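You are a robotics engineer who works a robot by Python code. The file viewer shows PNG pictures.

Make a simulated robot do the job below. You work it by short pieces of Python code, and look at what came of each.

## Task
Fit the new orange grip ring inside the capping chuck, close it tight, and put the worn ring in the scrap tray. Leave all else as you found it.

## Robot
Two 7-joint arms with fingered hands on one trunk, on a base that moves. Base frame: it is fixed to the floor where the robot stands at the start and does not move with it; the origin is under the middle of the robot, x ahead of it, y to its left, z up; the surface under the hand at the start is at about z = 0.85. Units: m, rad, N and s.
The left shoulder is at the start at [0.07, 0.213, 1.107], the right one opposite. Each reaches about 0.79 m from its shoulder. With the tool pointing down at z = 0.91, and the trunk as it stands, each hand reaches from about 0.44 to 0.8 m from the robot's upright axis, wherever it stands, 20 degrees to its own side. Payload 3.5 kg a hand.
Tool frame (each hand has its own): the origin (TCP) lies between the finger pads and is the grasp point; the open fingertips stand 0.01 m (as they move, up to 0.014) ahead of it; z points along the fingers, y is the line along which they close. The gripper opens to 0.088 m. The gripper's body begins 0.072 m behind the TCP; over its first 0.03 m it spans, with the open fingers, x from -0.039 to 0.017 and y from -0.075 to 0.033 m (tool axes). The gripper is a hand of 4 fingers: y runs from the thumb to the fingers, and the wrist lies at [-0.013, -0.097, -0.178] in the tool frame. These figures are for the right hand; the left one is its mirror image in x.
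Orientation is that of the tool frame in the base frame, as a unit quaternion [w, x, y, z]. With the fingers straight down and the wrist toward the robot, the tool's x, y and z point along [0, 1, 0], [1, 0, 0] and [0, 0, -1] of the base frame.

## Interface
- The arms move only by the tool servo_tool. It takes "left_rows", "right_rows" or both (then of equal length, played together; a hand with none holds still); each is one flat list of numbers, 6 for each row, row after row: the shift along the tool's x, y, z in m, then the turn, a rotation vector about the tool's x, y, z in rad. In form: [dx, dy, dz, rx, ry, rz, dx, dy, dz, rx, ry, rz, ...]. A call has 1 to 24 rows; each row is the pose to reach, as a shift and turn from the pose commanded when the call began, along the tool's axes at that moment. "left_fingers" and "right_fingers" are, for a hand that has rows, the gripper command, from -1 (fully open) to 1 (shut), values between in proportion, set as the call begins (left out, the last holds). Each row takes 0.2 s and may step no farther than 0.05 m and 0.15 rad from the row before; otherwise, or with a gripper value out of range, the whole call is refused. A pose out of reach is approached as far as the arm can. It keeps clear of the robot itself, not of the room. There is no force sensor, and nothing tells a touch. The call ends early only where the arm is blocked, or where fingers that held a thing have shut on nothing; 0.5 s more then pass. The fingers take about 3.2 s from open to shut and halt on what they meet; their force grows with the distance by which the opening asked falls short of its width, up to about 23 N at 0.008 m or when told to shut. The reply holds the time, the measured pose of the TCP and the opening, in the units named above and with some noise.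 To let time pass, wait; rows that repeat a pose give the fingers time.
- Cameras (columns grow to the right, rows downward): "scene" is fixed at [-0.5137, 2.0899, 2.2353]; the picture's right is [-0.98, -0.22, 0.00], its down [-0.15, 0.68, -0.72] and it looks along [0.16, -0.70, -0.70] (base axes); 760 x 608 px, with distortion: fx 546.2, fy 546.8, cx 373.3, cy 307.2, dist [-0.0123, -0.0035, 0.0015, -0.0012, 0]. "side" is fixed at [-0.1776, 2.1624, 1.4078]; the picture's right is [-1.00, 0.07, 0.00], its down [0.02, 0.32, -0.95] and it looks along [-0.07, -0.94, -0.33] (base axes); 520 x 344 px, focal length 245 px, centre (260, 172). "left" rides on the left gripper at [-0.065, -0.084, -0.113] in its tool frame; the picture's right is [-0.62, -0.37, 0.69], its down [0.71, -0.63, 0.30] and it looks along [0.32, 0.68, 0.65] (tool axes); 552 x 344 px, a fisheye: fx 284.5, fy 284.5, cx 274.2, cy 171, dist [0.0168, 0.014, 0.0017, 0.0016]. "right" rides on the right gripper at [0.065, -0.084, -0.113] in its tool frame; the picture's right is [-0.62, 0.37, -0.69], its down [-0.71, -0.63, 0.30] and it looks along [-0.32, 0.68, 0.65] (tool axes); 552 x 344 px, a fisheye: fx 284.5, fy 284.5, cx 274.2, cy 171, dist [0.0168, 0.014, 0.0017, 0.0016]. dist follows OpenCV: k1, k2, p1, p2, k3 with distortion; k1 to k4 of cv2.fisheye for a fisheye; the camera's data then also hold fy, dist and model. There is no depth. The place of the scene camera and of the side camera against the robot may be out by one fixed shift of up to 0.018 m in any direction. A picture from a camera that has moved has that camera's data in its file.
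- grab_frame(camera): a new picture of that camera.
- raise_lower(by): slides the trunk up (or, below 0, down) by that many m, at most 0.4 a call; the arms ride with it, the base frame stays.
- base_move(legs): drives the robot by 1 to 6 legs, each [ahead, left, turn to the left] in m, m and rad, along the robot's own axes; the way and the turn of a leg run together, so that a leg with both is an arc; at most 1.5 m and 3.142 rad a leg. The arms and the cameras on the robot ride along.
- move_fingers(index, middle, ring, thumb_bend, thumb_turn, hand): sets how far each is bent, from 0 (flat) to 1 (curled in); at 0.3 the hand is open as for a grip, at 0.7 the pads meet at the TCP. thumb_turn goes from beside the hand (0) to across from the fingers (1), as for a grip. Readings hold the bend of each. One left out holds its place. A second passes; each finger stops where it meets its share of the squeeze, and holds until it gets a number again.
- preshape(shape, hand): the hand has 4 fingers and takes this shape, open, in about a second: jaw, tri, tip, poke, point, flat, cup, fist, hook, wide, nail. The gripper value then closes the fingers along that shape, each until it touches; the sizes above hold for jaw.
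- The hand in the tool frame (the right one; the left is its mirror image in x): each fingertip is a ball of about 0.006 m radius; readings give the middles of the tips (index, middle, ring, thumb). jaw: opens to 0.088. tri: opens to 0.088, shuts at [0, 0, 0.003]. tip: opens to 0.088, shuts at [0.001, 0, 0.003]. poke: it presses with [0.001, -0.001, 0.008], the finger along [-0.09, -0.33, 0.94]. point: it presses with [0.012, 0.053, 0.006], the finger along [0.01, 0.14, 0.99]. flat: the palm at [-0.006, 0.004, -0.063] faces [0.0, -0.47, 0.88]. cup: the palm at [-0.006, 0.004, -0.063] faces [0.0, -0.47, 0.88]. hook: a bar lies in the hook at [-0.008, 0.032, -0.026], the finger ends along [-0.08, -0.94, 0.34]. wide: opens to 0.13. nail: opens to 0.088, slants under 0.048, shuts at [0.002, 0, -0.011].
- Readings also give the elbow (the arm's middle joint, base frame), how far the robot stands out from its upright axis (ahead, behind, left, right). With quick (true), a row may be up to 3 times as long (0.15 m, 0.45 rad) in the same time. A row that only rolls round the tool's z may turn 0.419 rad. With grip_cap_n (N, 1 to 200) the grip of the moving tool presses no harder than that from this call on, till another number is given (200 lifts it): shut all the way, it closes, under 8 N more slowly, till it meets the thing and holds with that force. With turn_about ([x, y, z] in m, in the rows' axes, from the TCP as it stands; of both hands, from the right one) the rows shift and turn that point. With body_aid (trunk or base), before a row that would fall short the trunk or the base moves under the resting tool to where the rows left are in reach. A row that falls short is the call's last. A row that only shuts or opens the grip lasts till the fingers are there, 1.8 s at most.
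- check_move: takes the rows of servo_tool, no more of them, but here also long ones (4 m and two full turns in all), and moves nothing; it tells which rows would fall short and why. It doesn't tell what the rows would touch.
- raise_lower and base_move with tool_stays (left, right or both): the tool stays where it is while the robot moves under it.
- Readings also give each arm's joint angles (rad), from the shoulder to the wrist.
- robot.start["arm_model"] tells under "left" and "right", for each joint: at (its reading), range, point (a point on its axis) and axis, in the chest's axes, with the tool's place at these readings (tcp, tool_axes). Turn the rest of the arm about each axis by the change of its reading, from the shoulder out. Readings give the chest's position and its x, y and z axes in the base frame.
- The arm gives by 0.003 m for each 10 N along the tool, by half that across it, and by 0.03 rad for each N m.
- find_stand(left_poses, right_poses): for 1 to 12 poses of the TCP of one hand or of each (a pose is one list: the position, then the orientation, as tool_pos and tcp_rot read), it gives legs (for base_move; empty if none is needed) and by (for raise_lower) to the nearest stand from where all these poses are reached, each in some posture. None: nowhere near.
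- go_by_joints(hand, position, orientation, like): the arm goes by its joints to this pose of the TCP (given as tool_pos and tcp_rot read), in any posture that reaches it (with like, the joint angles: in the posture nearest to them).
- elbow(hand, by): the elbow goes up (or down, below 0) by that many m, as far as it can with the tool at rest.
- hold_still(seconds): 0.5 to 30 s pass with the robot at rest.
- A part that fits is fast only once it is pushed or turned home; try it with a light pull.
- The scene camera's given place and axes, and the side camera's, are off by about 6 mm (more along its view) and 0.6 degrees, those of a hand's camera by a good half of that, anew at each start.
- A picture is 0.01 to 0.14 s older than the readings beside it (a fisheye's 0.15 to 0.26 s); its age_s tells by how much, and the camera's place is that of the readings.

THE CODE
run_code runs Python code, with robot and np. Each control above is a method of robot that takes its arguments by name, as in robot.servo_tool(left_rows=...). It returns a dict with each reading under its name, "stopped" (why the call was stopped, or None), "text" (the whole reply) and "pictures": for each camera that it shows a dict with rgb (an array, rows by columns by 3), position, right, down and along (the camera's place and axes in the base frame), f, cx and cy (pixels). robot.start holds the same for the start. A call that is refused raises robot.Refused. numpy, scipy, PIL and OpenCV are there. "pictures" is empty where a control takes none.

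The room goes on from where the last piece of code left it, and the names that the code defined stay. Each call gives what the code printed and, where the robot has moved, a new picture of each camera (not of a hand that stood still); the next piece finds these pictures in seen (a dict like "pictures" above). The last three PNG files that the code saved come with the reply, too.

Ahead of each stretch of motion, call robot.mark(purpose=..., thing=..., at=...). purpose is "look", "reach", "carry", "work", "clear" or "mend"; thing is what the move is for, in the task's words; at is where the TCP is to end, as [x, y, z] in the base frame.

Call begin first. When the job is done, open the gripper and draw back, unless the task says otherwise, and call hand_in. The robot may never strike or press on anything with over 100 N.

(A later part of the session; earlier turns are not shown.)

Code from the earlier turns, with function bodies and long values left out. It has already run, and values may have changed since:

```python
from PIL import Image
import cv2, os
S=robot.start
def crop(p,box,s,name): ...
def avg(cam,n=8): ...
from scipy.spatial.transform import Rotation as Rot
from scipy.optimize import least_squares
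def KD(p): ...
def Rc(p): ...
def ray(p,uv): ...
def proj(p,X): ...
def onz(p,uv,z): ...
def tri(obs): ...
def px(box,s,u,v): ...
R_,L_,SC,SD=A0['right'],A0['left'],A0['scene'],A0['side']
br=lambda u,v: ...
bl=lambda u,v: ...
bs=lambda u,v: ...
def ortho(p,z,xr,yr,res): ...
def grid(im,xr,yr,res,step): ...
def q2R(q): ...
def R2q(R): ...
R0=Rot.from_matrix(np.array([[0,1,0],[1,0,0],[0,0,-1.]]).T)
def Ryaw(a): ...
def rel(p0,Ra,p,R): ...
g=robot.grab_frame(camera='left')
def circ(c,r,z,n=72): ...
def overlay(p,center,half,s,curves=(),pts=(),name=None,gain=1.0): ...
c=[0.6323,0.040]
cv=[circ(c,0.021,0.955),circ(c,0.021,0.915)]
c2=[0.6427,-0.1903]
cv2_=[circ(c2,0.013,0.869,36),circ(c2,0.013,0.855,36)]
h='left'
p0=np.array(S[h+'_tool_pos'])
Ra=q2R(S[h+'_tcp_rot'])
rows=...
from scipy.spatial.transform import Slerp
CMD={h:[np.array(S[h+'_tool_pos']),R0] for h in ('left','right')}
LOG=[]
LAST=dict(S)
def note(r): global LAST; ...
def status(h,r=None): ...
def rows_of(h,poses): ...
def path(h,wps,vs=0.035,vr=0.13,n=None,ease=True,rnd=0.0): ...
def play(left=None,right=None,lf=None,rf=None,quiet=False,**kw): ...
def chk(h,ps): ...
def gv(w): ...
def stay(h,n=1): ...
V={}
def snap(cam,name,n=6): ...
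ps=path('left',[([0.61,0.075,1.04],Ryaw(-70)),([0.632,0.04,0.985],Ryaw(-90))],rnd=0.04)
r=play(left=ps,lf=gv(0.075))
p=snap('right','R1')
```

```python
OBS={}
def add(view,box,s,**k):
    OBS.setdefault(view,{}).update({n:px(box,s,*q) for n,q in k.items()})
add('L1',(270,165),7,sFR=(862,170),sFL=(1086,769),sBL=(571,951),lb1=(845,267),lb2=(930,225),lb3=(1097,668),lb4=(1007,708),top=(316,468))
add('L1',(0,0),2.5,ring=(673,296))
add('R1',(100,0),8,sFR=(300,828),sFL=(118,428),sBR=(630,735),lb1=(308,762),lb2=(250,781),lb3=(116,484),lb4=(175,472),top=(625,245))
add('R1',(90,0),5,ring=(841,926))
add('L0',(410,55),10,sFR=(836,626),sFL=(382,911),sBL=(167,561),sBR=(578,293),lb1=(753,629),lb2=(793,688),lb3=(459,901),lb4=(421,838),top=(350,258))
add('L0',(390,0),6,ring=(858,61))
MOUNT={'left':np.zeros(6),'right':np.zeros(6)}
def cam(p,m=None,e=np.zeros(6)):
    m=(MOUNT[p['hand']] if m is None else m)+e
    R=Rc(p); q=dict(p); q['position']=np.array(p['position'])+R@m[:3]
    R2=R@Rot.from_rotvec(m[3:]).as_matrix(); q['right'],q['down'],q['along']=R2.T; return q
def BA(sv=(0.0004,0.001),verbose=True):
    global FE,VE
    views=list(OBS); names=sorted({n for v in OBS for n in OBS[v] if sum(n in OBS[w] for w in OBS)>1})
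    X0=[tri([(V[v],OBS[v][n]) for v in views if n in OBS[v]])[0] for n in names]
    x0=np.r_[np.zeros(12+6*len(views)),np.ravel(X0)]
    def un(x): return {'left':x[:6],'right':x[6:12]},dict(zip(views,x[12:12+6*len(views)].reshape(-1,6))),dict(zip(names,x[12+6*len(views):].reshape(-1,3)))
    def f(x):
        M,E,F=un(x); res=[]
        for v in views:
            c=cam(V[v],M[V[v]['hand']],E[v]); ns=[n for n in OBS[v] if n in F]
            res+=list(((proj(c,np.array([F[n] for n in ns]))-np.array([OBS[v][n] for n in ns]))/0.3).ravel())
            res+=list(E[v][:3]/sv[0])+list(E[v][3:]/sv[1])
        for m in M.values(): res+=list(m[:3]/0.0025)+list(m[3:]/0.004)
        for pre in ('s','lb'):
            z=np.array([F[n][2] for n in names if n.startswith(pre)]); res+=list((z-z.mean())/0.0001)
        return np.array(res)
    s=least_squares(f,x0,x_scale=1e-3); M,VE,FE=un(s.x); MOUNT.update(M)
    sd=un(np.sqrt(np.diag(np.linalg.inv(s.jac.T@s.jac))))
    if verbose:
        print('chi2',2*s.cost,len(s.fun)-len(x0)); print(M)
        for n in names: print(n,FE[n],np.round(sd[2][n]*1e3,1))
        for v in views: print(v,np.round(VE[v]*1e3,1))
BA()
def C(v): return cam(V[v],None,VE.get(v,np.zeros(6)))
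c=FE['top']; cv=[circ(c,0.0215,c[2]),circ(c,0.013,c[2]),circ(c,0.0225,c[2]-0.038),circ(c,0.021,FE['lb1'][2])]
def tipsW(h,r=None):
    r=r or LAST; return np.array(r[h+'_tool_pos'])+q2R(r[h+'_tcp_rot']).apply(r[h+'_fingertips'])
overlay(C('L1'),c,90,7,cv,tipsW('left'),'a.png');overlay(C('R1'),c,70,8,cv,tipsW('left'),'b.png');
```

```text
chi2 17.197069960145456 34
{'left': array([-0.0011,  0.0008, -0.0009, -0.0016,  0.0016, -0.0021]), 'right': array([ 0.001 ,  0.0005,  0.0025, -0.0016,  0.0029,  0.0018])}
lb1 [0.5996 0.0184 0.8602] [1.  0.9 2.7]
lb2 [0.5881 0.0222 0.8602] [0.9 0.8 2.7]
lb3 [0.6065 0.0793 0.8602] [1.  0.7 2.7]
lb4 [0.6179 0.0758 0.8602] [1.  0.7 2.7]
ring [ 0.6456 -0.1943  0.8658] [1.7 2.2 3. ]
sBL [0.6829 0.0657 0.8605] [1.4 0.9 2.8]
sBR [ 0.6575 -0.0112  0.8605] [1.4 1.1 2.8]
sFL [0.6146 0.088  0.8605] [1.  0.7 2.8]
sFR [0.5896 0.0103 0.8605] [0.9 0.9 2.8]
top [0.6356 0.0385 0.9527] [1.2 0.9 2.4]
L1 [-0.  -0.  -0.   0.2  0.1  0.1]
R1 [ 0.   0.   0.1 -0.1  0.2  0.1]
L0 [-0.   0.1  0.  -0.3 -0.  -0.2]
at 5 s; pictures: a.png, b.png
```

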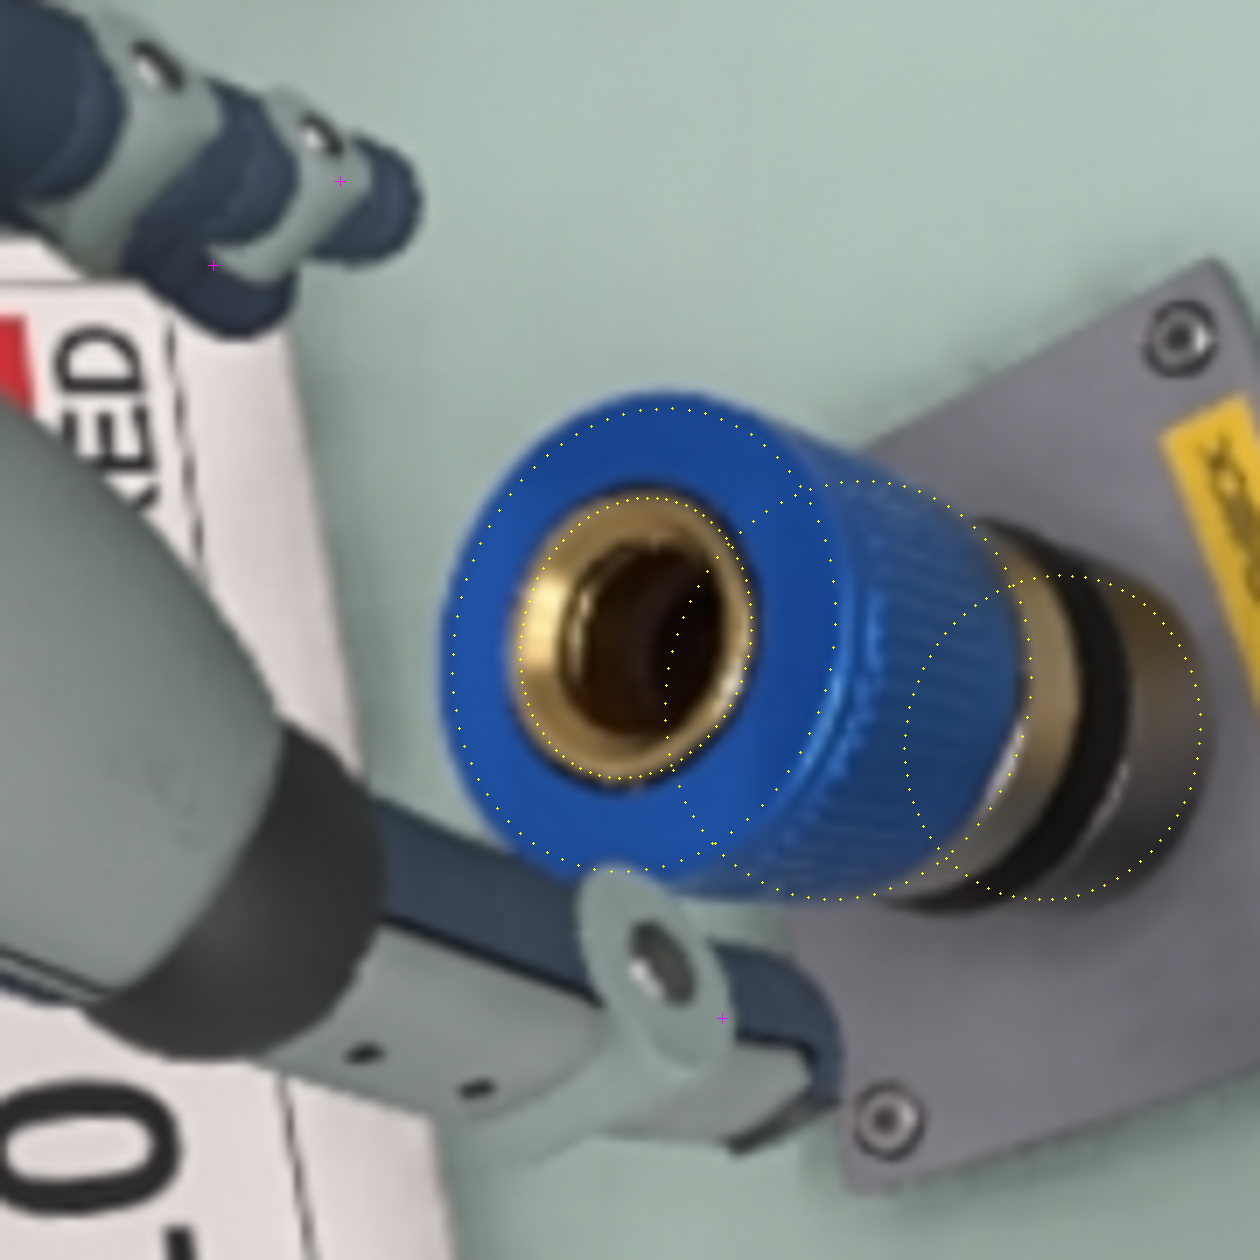

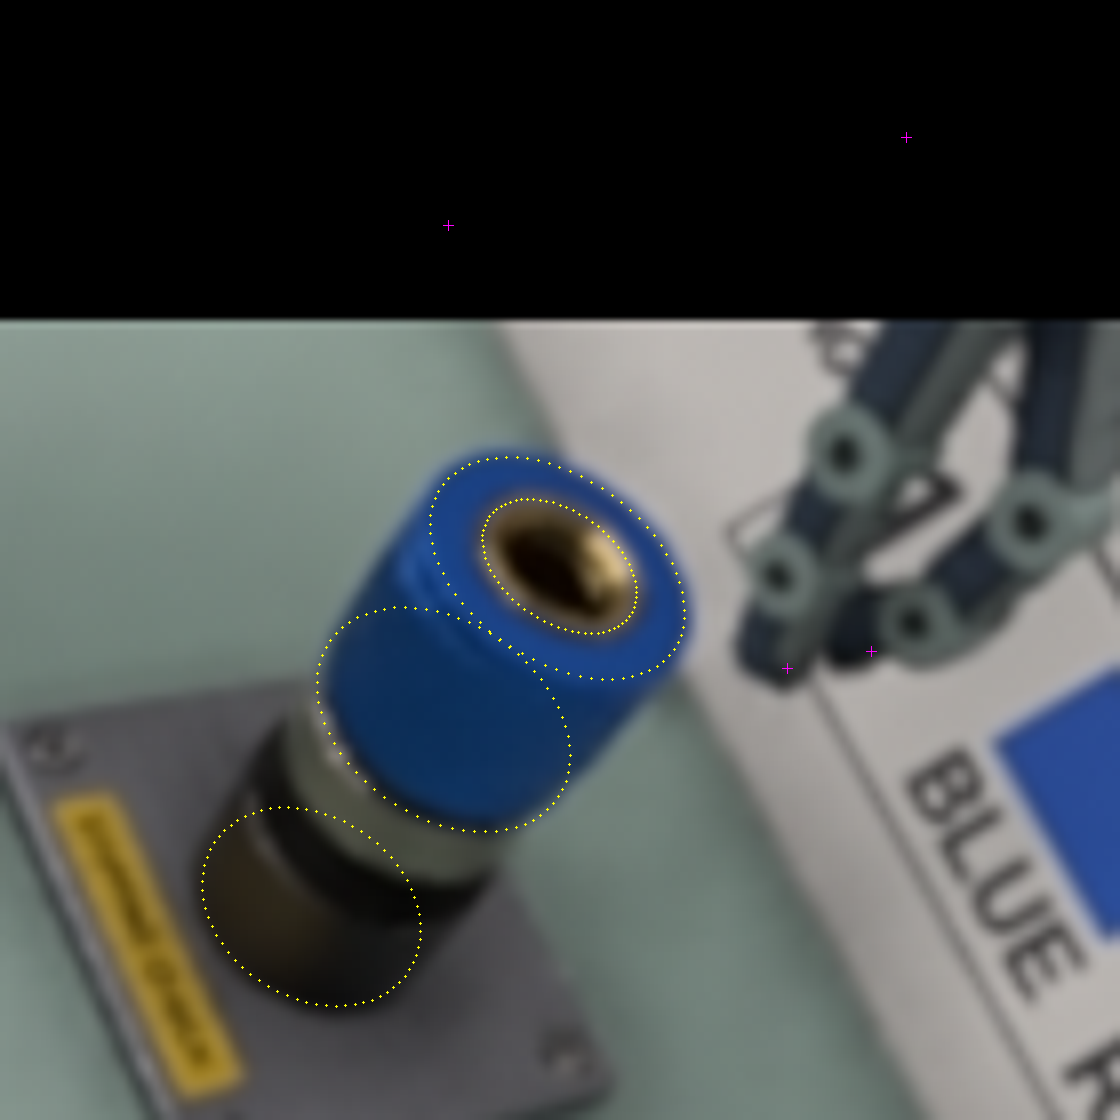

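```python
AX=np.array([0.636,0.0383]); ZG=0.937
robot.mark(purpose='reach',thing='blue nut of the capping chuck',at=[*AX,ZG])
play(left=path('left',[([*AX,0.968],Ryaw(-90)),([*AX,ZG],Ryaw(-90))],vs=0.015,rnd=0.008),lf=gv(0.062))
snap('left','L2');snap('right','R2')
r=play(left=stay('left',1),lf=1); print(r['text'])
snap('left','L3');snap('right','R3')
overlay(C('L3'),c,90,7,cv,tipsW('left'),'a.png');overlay(C('R3'),[*AX,0.92],60,9,cv,tipsW('left'),'b.png');
for n in ['L2','L3','R1','R2','R3']:
    p=V[n]; print(n,p['position'],p['tR'].inv().apply(p['position']-p['tp']),(p['tR'].inv()*Rot.from_matrix(Rc(p))).as_rotvec(degrees=True))
```

```text
left t 6.4 stop None pos [0.6363 0.0384 0.9377] err mm [0.3 0.1 0.7] rot err deg [ 0.11  0.23 -0.  ] open 0.0638 tips [[-0.0068, 0.0373, 0.0028], [0.0075, 0.0367, 0.0031], [0.0212, -0.006, -0.0463], [-0.0003, -0.0377, 0.0034]]
left t 8.5 stop None pos [0.6366 0.038  0.9371] err mm [ 0.6 -0.3  0.1] rot err deg [ 0.11  0.23 -0.  ] open 0.0378 tips [[-0.0084, 0.0288, 0.003], [0.0079, 0.03, 0.0028], [0.0201, -0.0058, -0.0513], [0.0002, -0.0224, 0.0025]]
t: 8.5
left_tool_pos: [0.6366, 0.038, 0.9371]
left_tcp_rot: [-0.001, 1.0, 0.0, -0.002]
left_opening: 0.0378
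left_shape: tri
left_bend: [0.49, 0.49, 0.98, 0.55, 1.0]
left_fingertips: [[-0.0084, 0.0288, 0.003], [0.0079, 0.03, 0.0028], [0.0201, -0.0058, -0.0513], [0.0002, -0.0224, 0.0025]]
left_joint angles: [1.813, 0.038, 0.602, 0.567, -0.136, -1.218, -1.337]
left_elbow: [0.3637, 0.2074, 1.1541]
right_tool_pos: [0.4552, -0.1171, 1.0614]
right_tcp_rot: [0.0, 0.708, 0.706, -0.001]
right_opening: 0.0877
right_shape: jaw
right_bend: [0.3, 0.3, 0.3, 0.3, 0.97]
right_fingertips: [[0.0045, 0.049, 0.0016], [-0.0085, 0.05, 0.0028], [-0.0224, 0.0496, 0.0004], [0.0001, -0.0497, 0.0011]]
right_joint angles: [2.766, 0.412, 0.883, 2.145, 0.941, -0.195, 0.049]
right_elbow: [0.1902, -0.3108, 1.361]
left joints allow a turn about the tool's z of: [0.0, -2.269]
trunk travel left (down, up): [-0.67, 0.17]
robot x, y, heading: [0.0011, -0.0015, -0.002]
stands out: [0.693, 0.265, 0.279, 0.382]
chest position: [0.0038, -0.0002, 1.1068]
chest axes: [[1.0, 0.0, -0.0036], [0.0, 1.0, 0.0003], [0.0036, -0.0003, 1.0]]
L2 [0.5727 0.1214 1.0517] [-0.0641 -0.0832 -0.1136] [ -44.8908  -43.576  -128.359 ]
L3 [0.5721 0.1237 1.0504] [-0.065  -0.0859 -0.1129] [ -45.0008  -43.6508 -128.5465]
R1 [ 0.3702 -0.0504  1.1751] [ 0.0661 -0.085  -0.1136] [-44.8517  43.6571 128.3293]
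R2 [ 0.3705 -0.0506  1.175 ] [ 0.0661 -0.085  -0.1136] [-44.8422  43.6519 128.3309]
R3 [ 0.3705 -0.0506  1.175 ] [ 0.0661 -0.085  -0.1136] [-44.838   43.6457 128.3319]
at 8 s; pictures: scene, left, side, a.png, b.png
```

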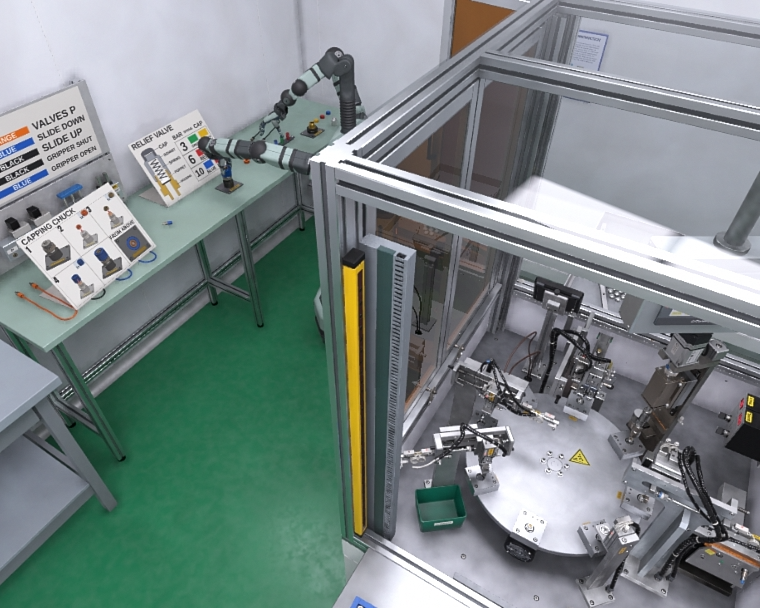

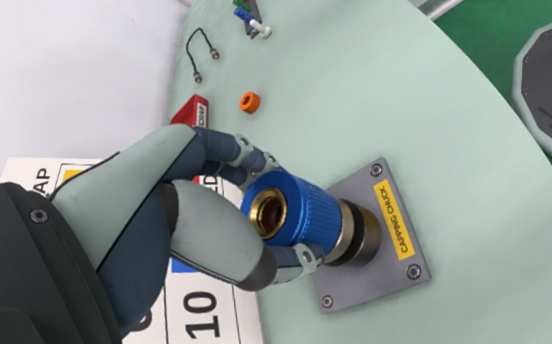

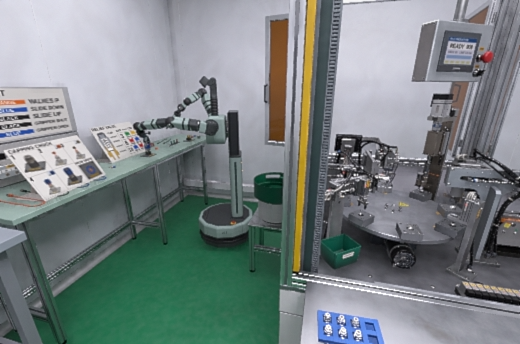

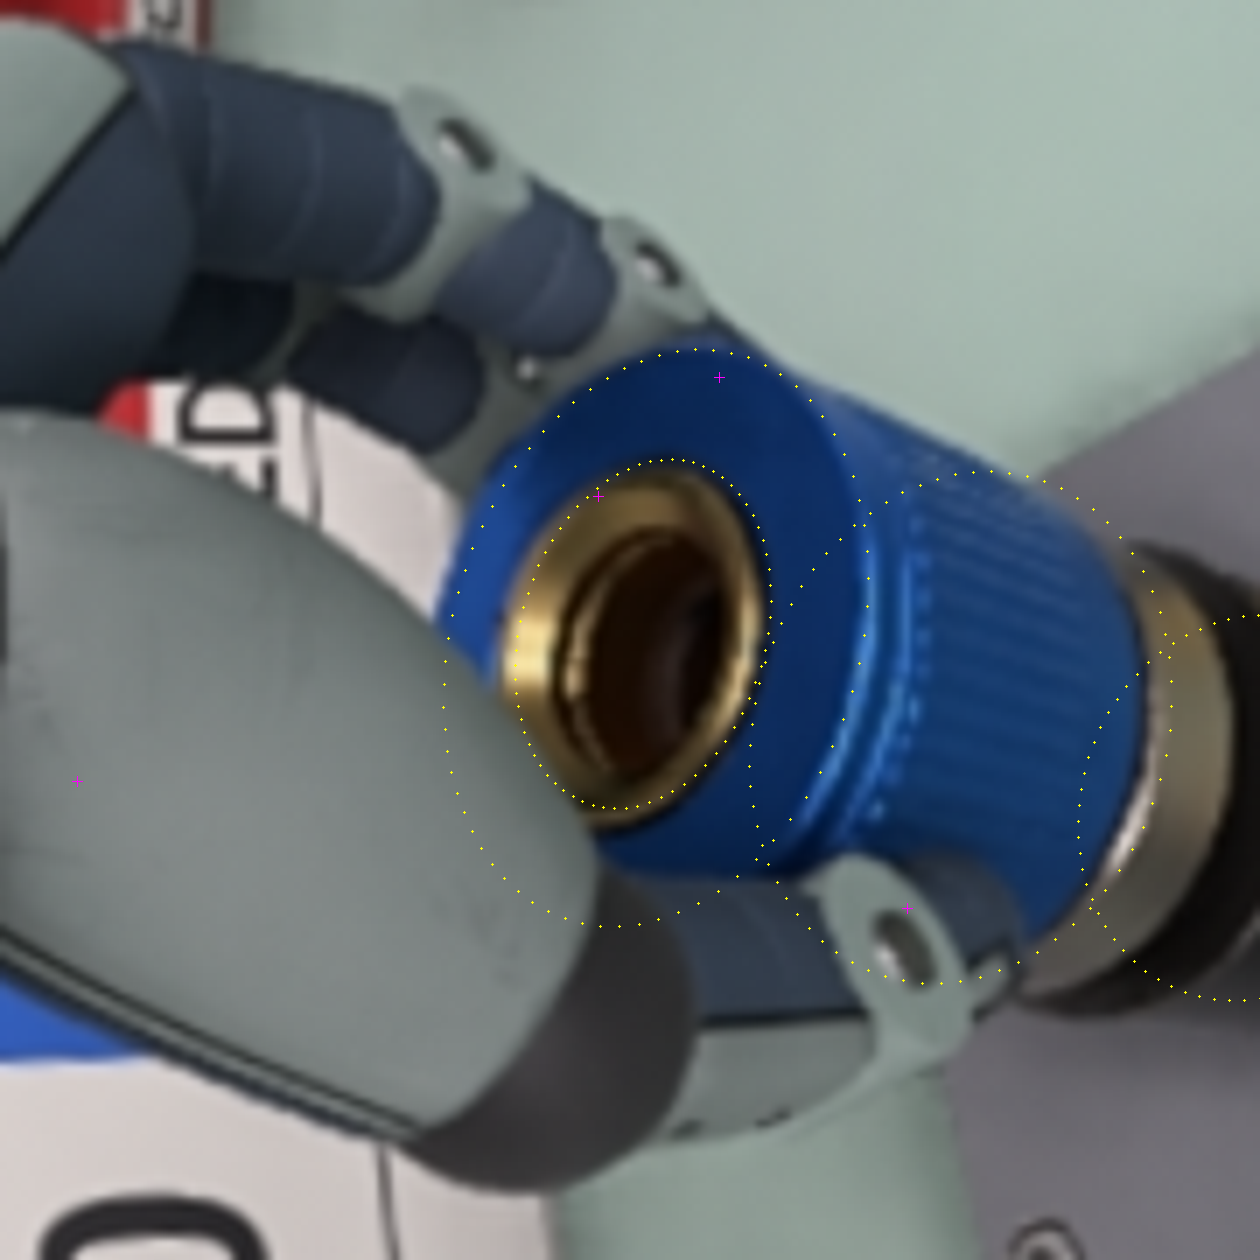

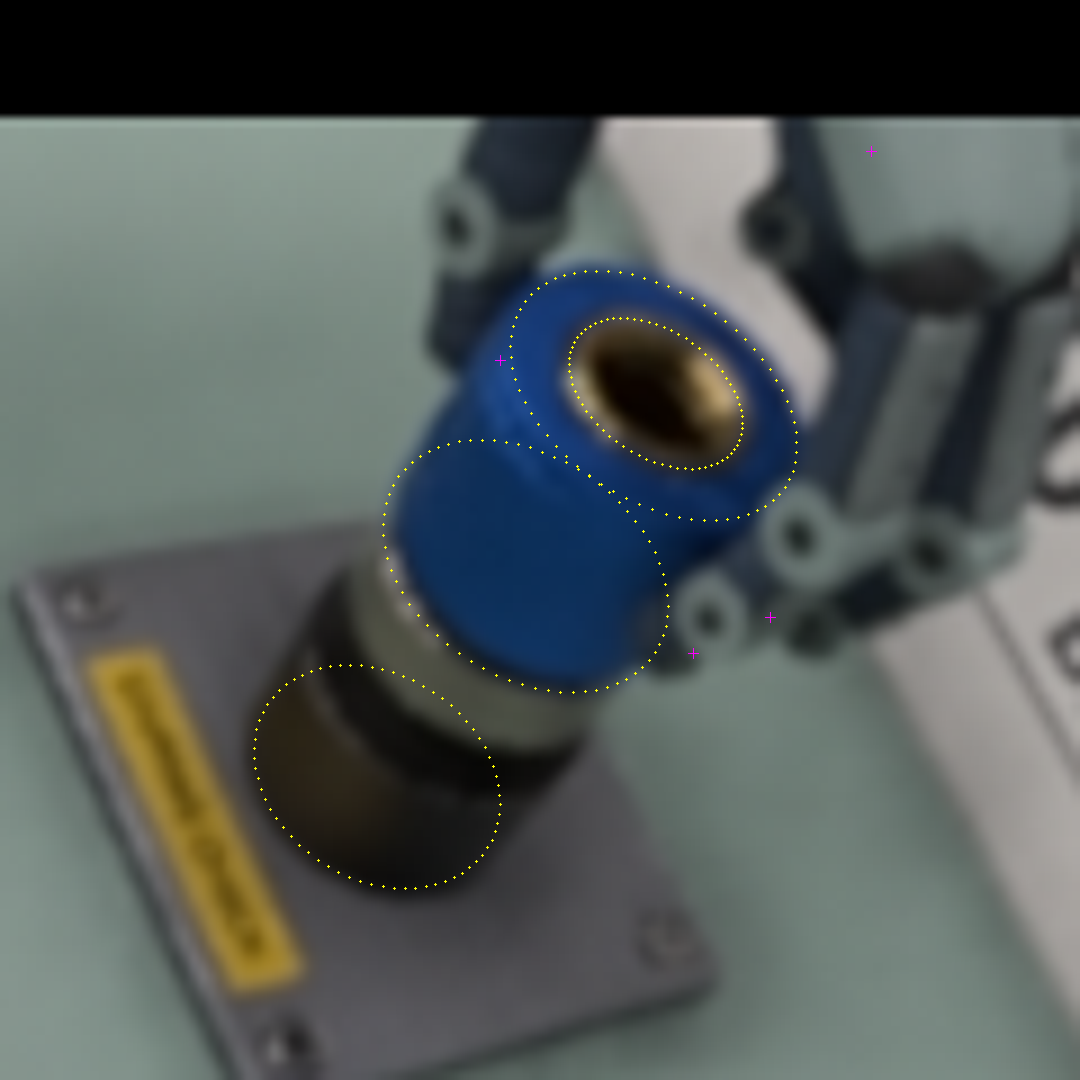

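```python
def patch(p,X,half=0.012,res=0.0003):
    n=int(half/res); g=np.arange(-n,n+1)*res; A,B=np.meshgrid(g,g)
    uv=proj(p,np.c_[X[0]+A.ravel(),X[1]+B.ravel(),np.full(A.size,X[2])]).astype(np.float32).reshape(A.shape+(2,))
    return cv2.remap(p['rgb'].astype(np.float32),uv[...,0],uv[...,1],cv2.INTER_CUBIC)
def track(view,names=None,ref='L1',th=0.85,search=0.007,verbose=True):
    out={}
    for n in names or [n for n in FE if n[0]=='s' or n[:2]=='lb']:
        rf=ref; nn=n
        if n not in OBS[rf]: nn='sFR' if n[0]=='s' else None
        if nn is None: continue
        Xr=onz(C(rf),OBS[rf][nn],FE[nn][2]); hs=0.0055 if n[0]=='s' else 0.004; res=0.0003
        T=cv2.GaussianBlur(patch(C(rf),Xr,hs),(0,0),1.5); I=cv2.GaussianBlur(patch(C(view),FE[n],hs+search),(0,0),1.5)
        m=cv2.matchTemplate(I,T,cv2.TM_CCOEFF_NORMED); j,i=np.unravel_index(m.argmax(),m.shape)
        if m.max()<(th if n[0]!='s' else th-0.2) or i in (0,m.shape[1]-1) or j in (0,m.shape[0]-1): continue
        sub=lambda a,b,c:(a-c)/(2*(a-2*b+c))
        d=(np.array([i+sub(*m[j,i-1:i+2]),j+sub(*m[j-1:j+2,i])])-(m.shape[0]-1)/2)*res
        out[n]=proj(C(view),FE[n]+[*d,0])
        if verbose: print(view,n,round(float(m.max()),2),np.round(d*1e3,1))
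    return out
o2=track('L2');o3=track('L3')
print({n:o3[n]-o2[n] for n in o2 if n in o3})
Image.fromarray(np.hstack([np.array(crop(V[n],(200,110,440,330),3,'x.png')) for n in ('L2','L3')])).save('a.png')
os.remove('x.png')
```

```text
L2 lb1 1.0 [ 2.2 -2.5]
L2 lb2 0.99 [ 1.9 -2.2]
L2 lb3 0.99 [ 2.2 -2.3]
L2 lb4 1.0 [ 2.2 -2.3]
L2 sBL 0.88 [ 2.2 -2.7]
L2 sFL 0.8 [ 2.2 -2.5]
L2 sFR 0.89 [ 2.3 -2.5]
L3 lb1 1.0 [ 1.6 -0.2]
L3 lb2 0.99 [1.4 0. ]
L3 lb3 0.99 [ 1.4 -0.3]
L3 lb4 0.99 [ 1.3 -0.2]
L3 sBL 0.91 [ 1.  -0.2]
L3 sFL 0.85 [ 1.3 -0.4]
L3 sFR 0.94 [ 1.8 -0.3]
{'lb1': array([-0.3252, -0.446 ]), 'lb2': array([-0.3693, -0.4115]), 'lb3': array([-0.3963, -0.5083]), 'lb4': array([-0.2697, -0.3523]), 'sBL': array([-0.2679, -0.3238]), 'sFL': array([-0.2524, -0.4589]), 'sFR': array([-0.3667, -0.5642])}
at 8 s; pictures: a.png
```

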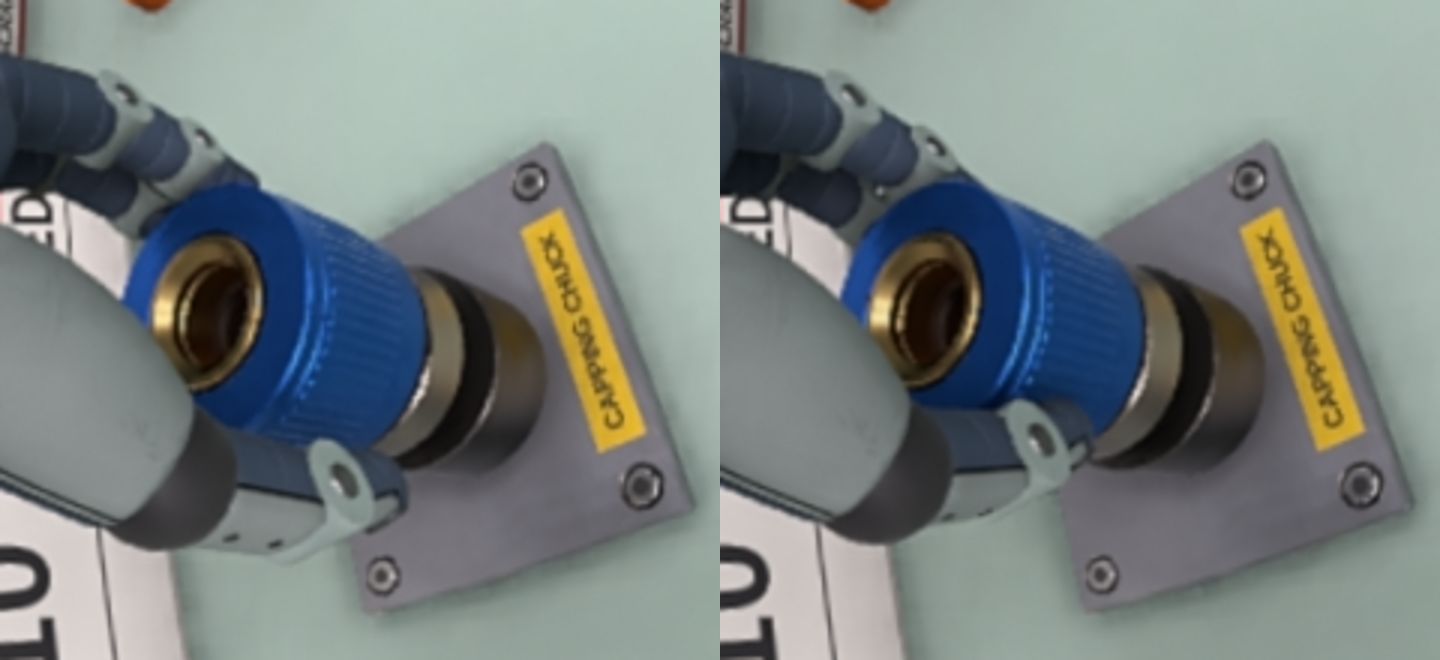

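```python
NOM={'left':(np.array([-0.065,-0.084,-0.113]),Rot.from_rotvec([-44.93,-43.63,-128.37],degrees=True)),'right':(np.array([0.065,-0.084,-0.113]),Rot.from_rotvec([-44.93,43.63,128.37],degrees=True))}
print(NOM['left'][1].as_matrix().T)
def cam(p,m=None,e=np.zeros(6)):
    h=p['hand']; m=(MOUNT[h] if m is None else m)
    tR=Rot.from_rotvec(e[3:])*p['tR']; tp=p['tp']+e[:3]
    q=dict(p); q['position']=tp+tR.apply(NOM[h][0]+m[:3])
    R2=(tR*Rot.from_rotvec(m[3:])*NOM[h][1]).as_matrix(); q['right'],q['down'],q['along']=R2.T; return q
OBS['L2']=o2;OBS['L3']=o3
BA(sv=(0.0003,0.001))
def circ3(P):
    P=np.array(P)[:,:2]; A=np.c_[2*P,np.ones(len(P))]; s=np.linalg.lstsq(A,(P**2).sum(1),rcond=None)[0]; return s[:2],np.sqrt(s[2]+s[0]**2+s[1]**2)
print(circ3(tipsW('left')[[0,1,3]]))
print(np.mean([FE[n] for n in ('sFL','sFR','sBL','sBR')],axis=0))
c=FE['top']; cv=[circ(c,0.0225,c[2]),circ(c,0.0138,c[2]),circ(c,0.0225,c[2]-0.036),circ(c,0.022,FE['lb1'][2])]
overlay(C('L3'),[*AX,0.93],100,6,cv,tipsW('left'),'a.png');overlay(C('L1'),c,90,7,cv,tipsW('left',V['L1']['last']),'b.png');
```

```text
[[-0.6191 -0.3703  0.6925]
 [ 0.7156 -0.6292  0.3033]
 [ 0.3235  0.6833  0.6545]]
chi2 28.03524095773061 62
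{'left': array([ 0.    ,  0.0004, -0.0004,  0.0004, -0.0013, -0.0022]), 'right': array([-0.0037,  0.0001,  0.0004, -0.0009, -0.003 ,  0.0033])}
lb1 [0.6    0.0146 0.8584] [0.7 0.7 2.3]
lb2 [0.5883 0.0185 0.8583] [0.7 0.7 2.3]
lb3 [0.607  0.0758 0.8584] [0.7 0.6 2.3]
lb4 [0.6184 0.0723 0.8584] [0.8 0.6 2.3]
ring [ 0.6461 -0.1993  0.8645] [1.5 1.9 2.6]
sBL [0.6837 0.062  0.8587] [1.  0.8 2.4]
sBR [ 0.6582 -0.0152  0.8587] [1.1 0.9 2.4]
sFL [0.615  0.0845 0.8587] [0.8 0.6 2.4]
sFR [0.59   0.0064 0.8587] [0.7 0.8 2.3]
top [0.6361 0.0349 0.9515] [1.  0.8 2.1]
L1 [ 0.3 -0.2  0.   0.  -0.4 -0.5]
R1 [ 0.  -0.1 -0.  -0.1 -0.1 -0.2]
L0 [ 0.   0.  -0.  -0.1 -0.1  0.5]
L2 [-0.1 -0.2  0.  -0.1  0.2  0.2]
L3 [-0.3  0.4 -0.   0.3  0.2 -0. ]
(array([0.6382, 0.0338]), np.float64(0.026595709522081876))
[0.6367 0.0344 0.8587]
at 8 s; pictures: a.png, b.png
```

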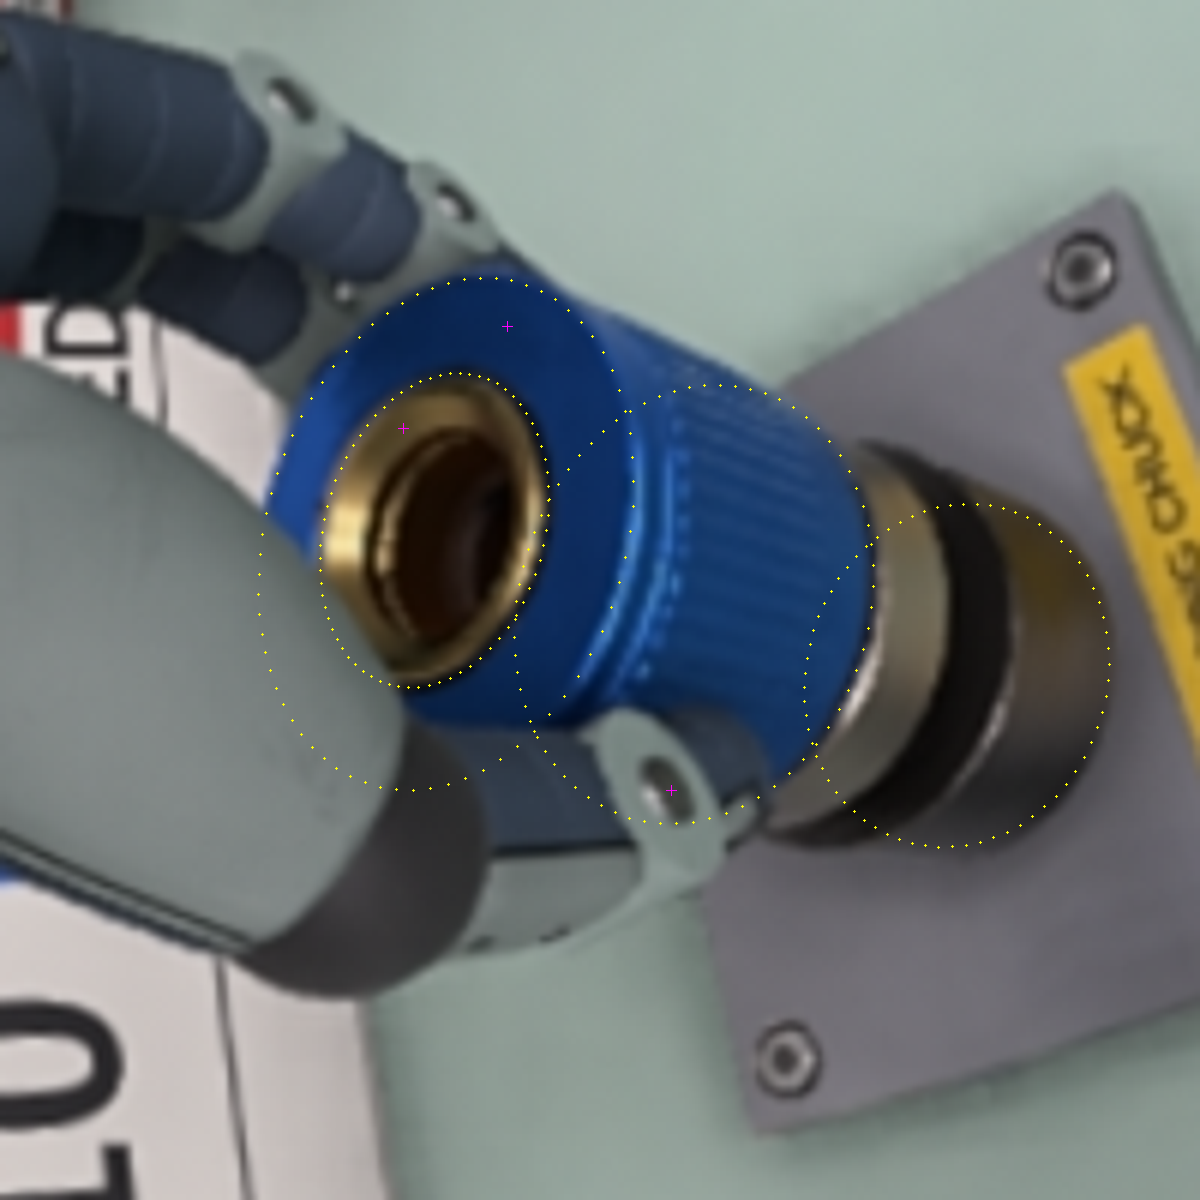

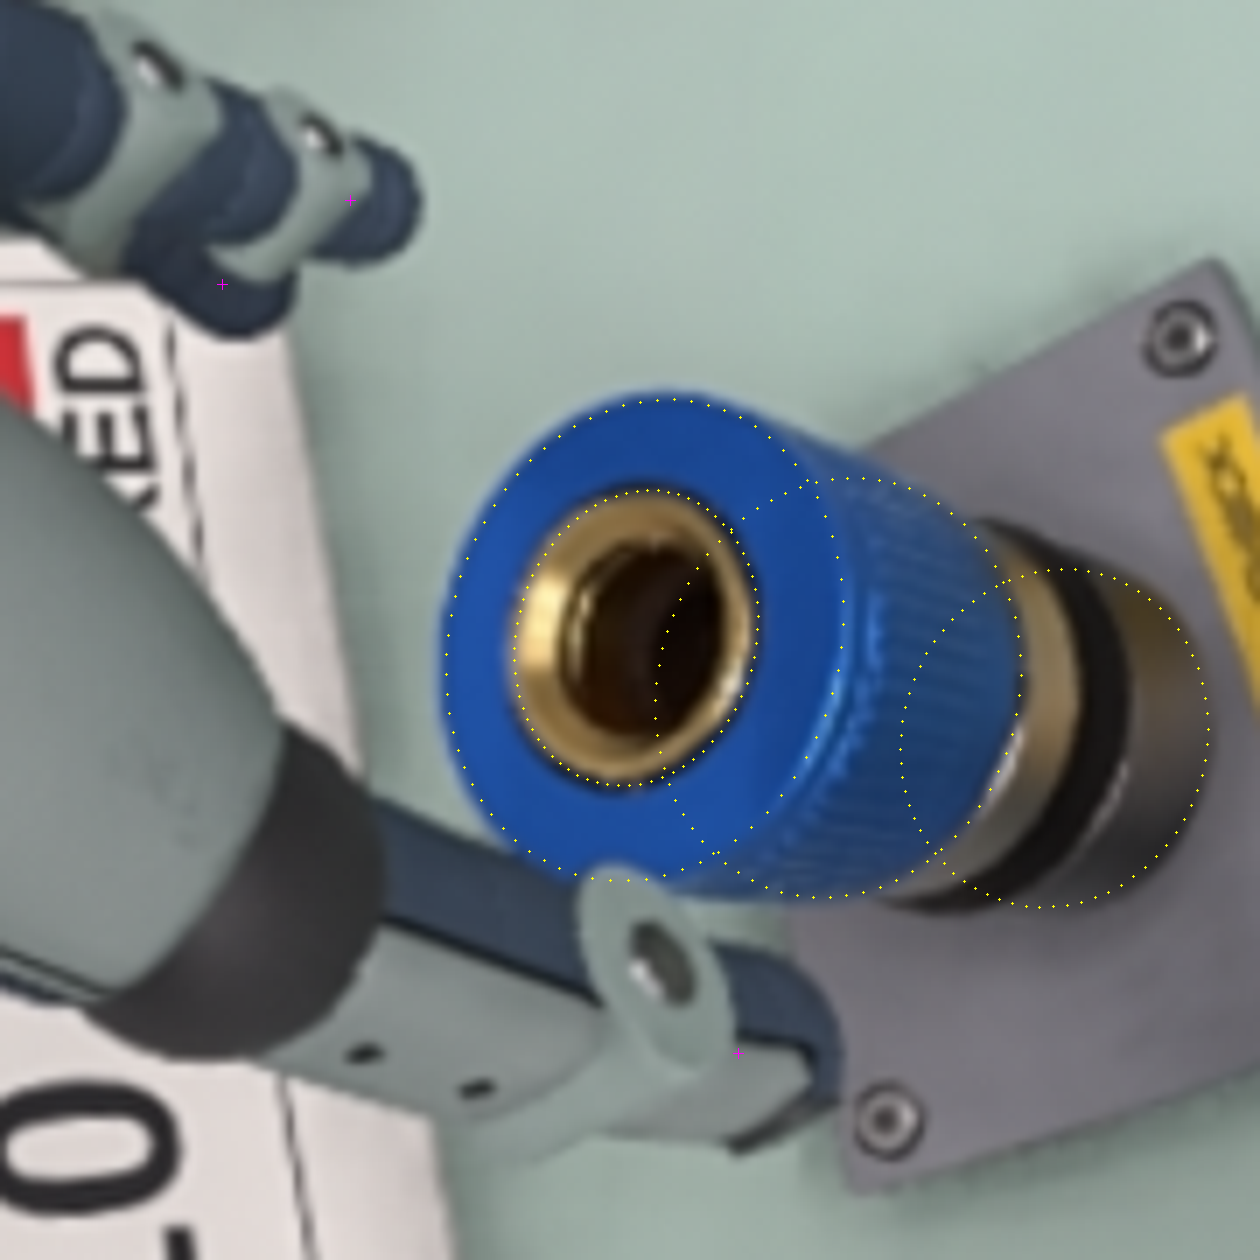

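```python
AX=np.array([0.6363,0.0346])
def yaw_of(h): return np.degrees((CMD[h][1]*R0.inv()).as_rotvec()[2])
def turn(h,da,dz,ax=None,vr=0.145):
    ax=AX if ax is None else ax
    N=int(np.ceil(abs(np.radians(da))/vr+1)); w=np.ones(N); w[0]=w[-1]=0.5; s=np.cumsum(w)/w.sum()
    c=np.array([*ax,CMD[h][0][2]]); out=[]
    for t in s:
        Rz=Rot.from_euler('z',da*t,degrees=True); out.append((c+Rz.apply(CMD[h][0]-c)+[0,0,dz*t],Rz*CMD[h][1]))
    return out
ps=turn('left',120,0.0008)
robot.mark(purpose='work',thing='blue nut of the capping chuck',at=ps[-1][0].tolist())
r=play(left=ps)
print(circ3(tipsW('left')[[0,1,3]]), r['left_joint angles'])
snap('left','L4');snap('right','R4')
o=track('L4')
overlay(C('L4'),[*AX,0.93],100,6,cv,tipsW('left'),'a.png');overlay(C('R4'),[*AX,0.92],60,9,cv,tipsW('left'),'b.png');
```

```text
left t 12.1 stop None pos [0.6333 0.0317 0.9377] err mm [ 0.1 -0.8 -0.1] rot err deg [ 0.14 -0.21 -0.  ] open 0.0372 tips [[-0.007, 0.0294, 0.0028], [0.0079, 0.0289, 0.0034], [0.0209, -0.0042, -0.0552], [-0.001, -0.0224, 0.0023]]
(array([0.6369, 0.0333]), np.float64(0.02632576036508994)) [2.068, -0.279, 0.693, 0.984, 1.091, -0.302, 0.209]
L4 lb1 0.96 [ 1.7 -2.3]
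L4 lb2 0.87 [ 1.3 -2.4]
L4 lb3 0.96 [ 0.6 -2.1]
at 12 s; pictures: scene, left, side, a.png, b.png
```

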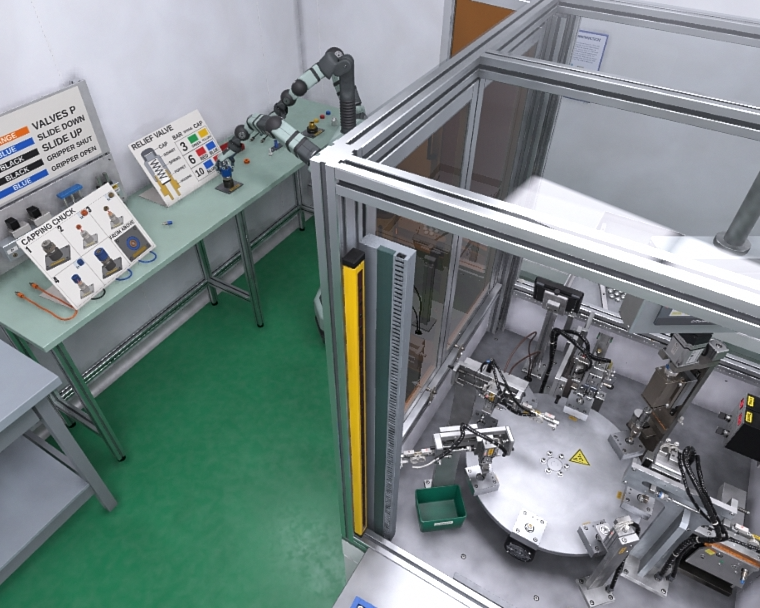

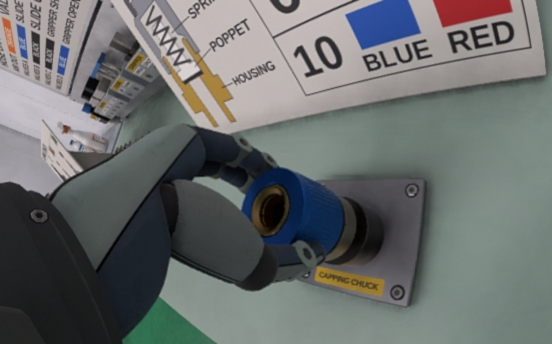

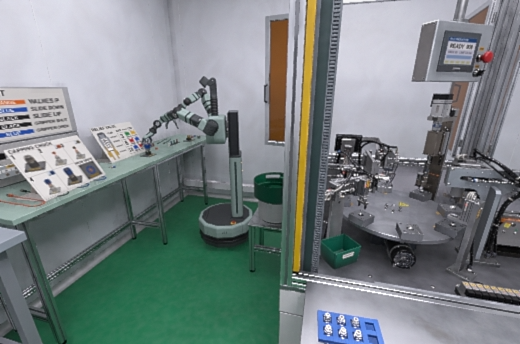

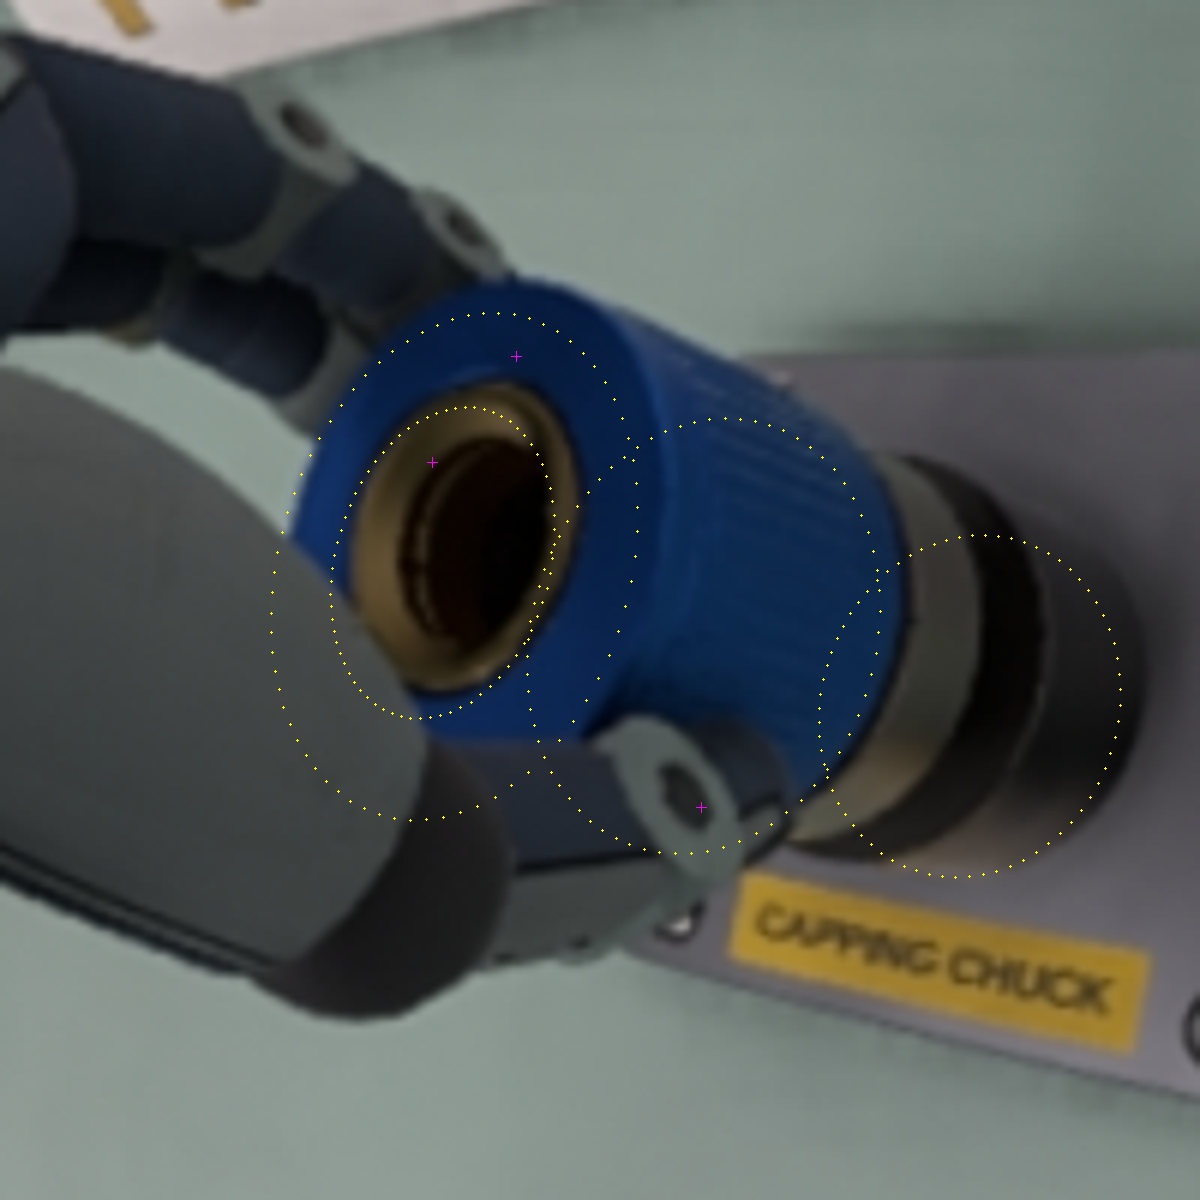

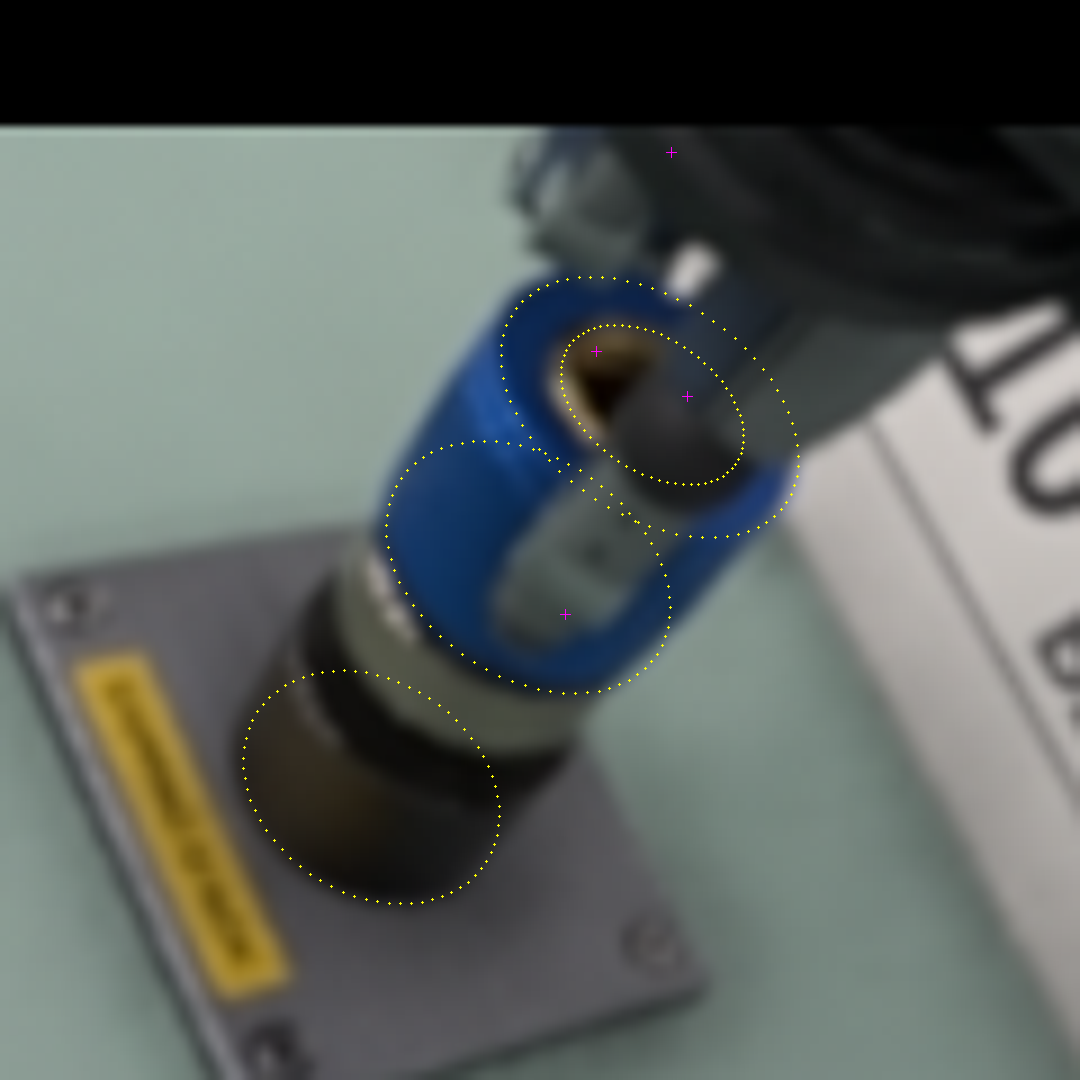

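```python
def gam(p,g=1.6): return (255*(p['rgb']/255.)**(1/g)).astype(np.uint8)
crop(gam(V['L4']),(280,165,440,320),8,'a.png')
Image.fromarray(np.hstack([np.array(Image.fromarray(gam(V[n],g)).crop((235,160,365,275)).resize((780,690),Image.BICUBIC)) for n,g in (('L3',1.1),('L4',1.6))])).save('b.png')
```

```text
at 12 s; pictures: a.png, b.png
```

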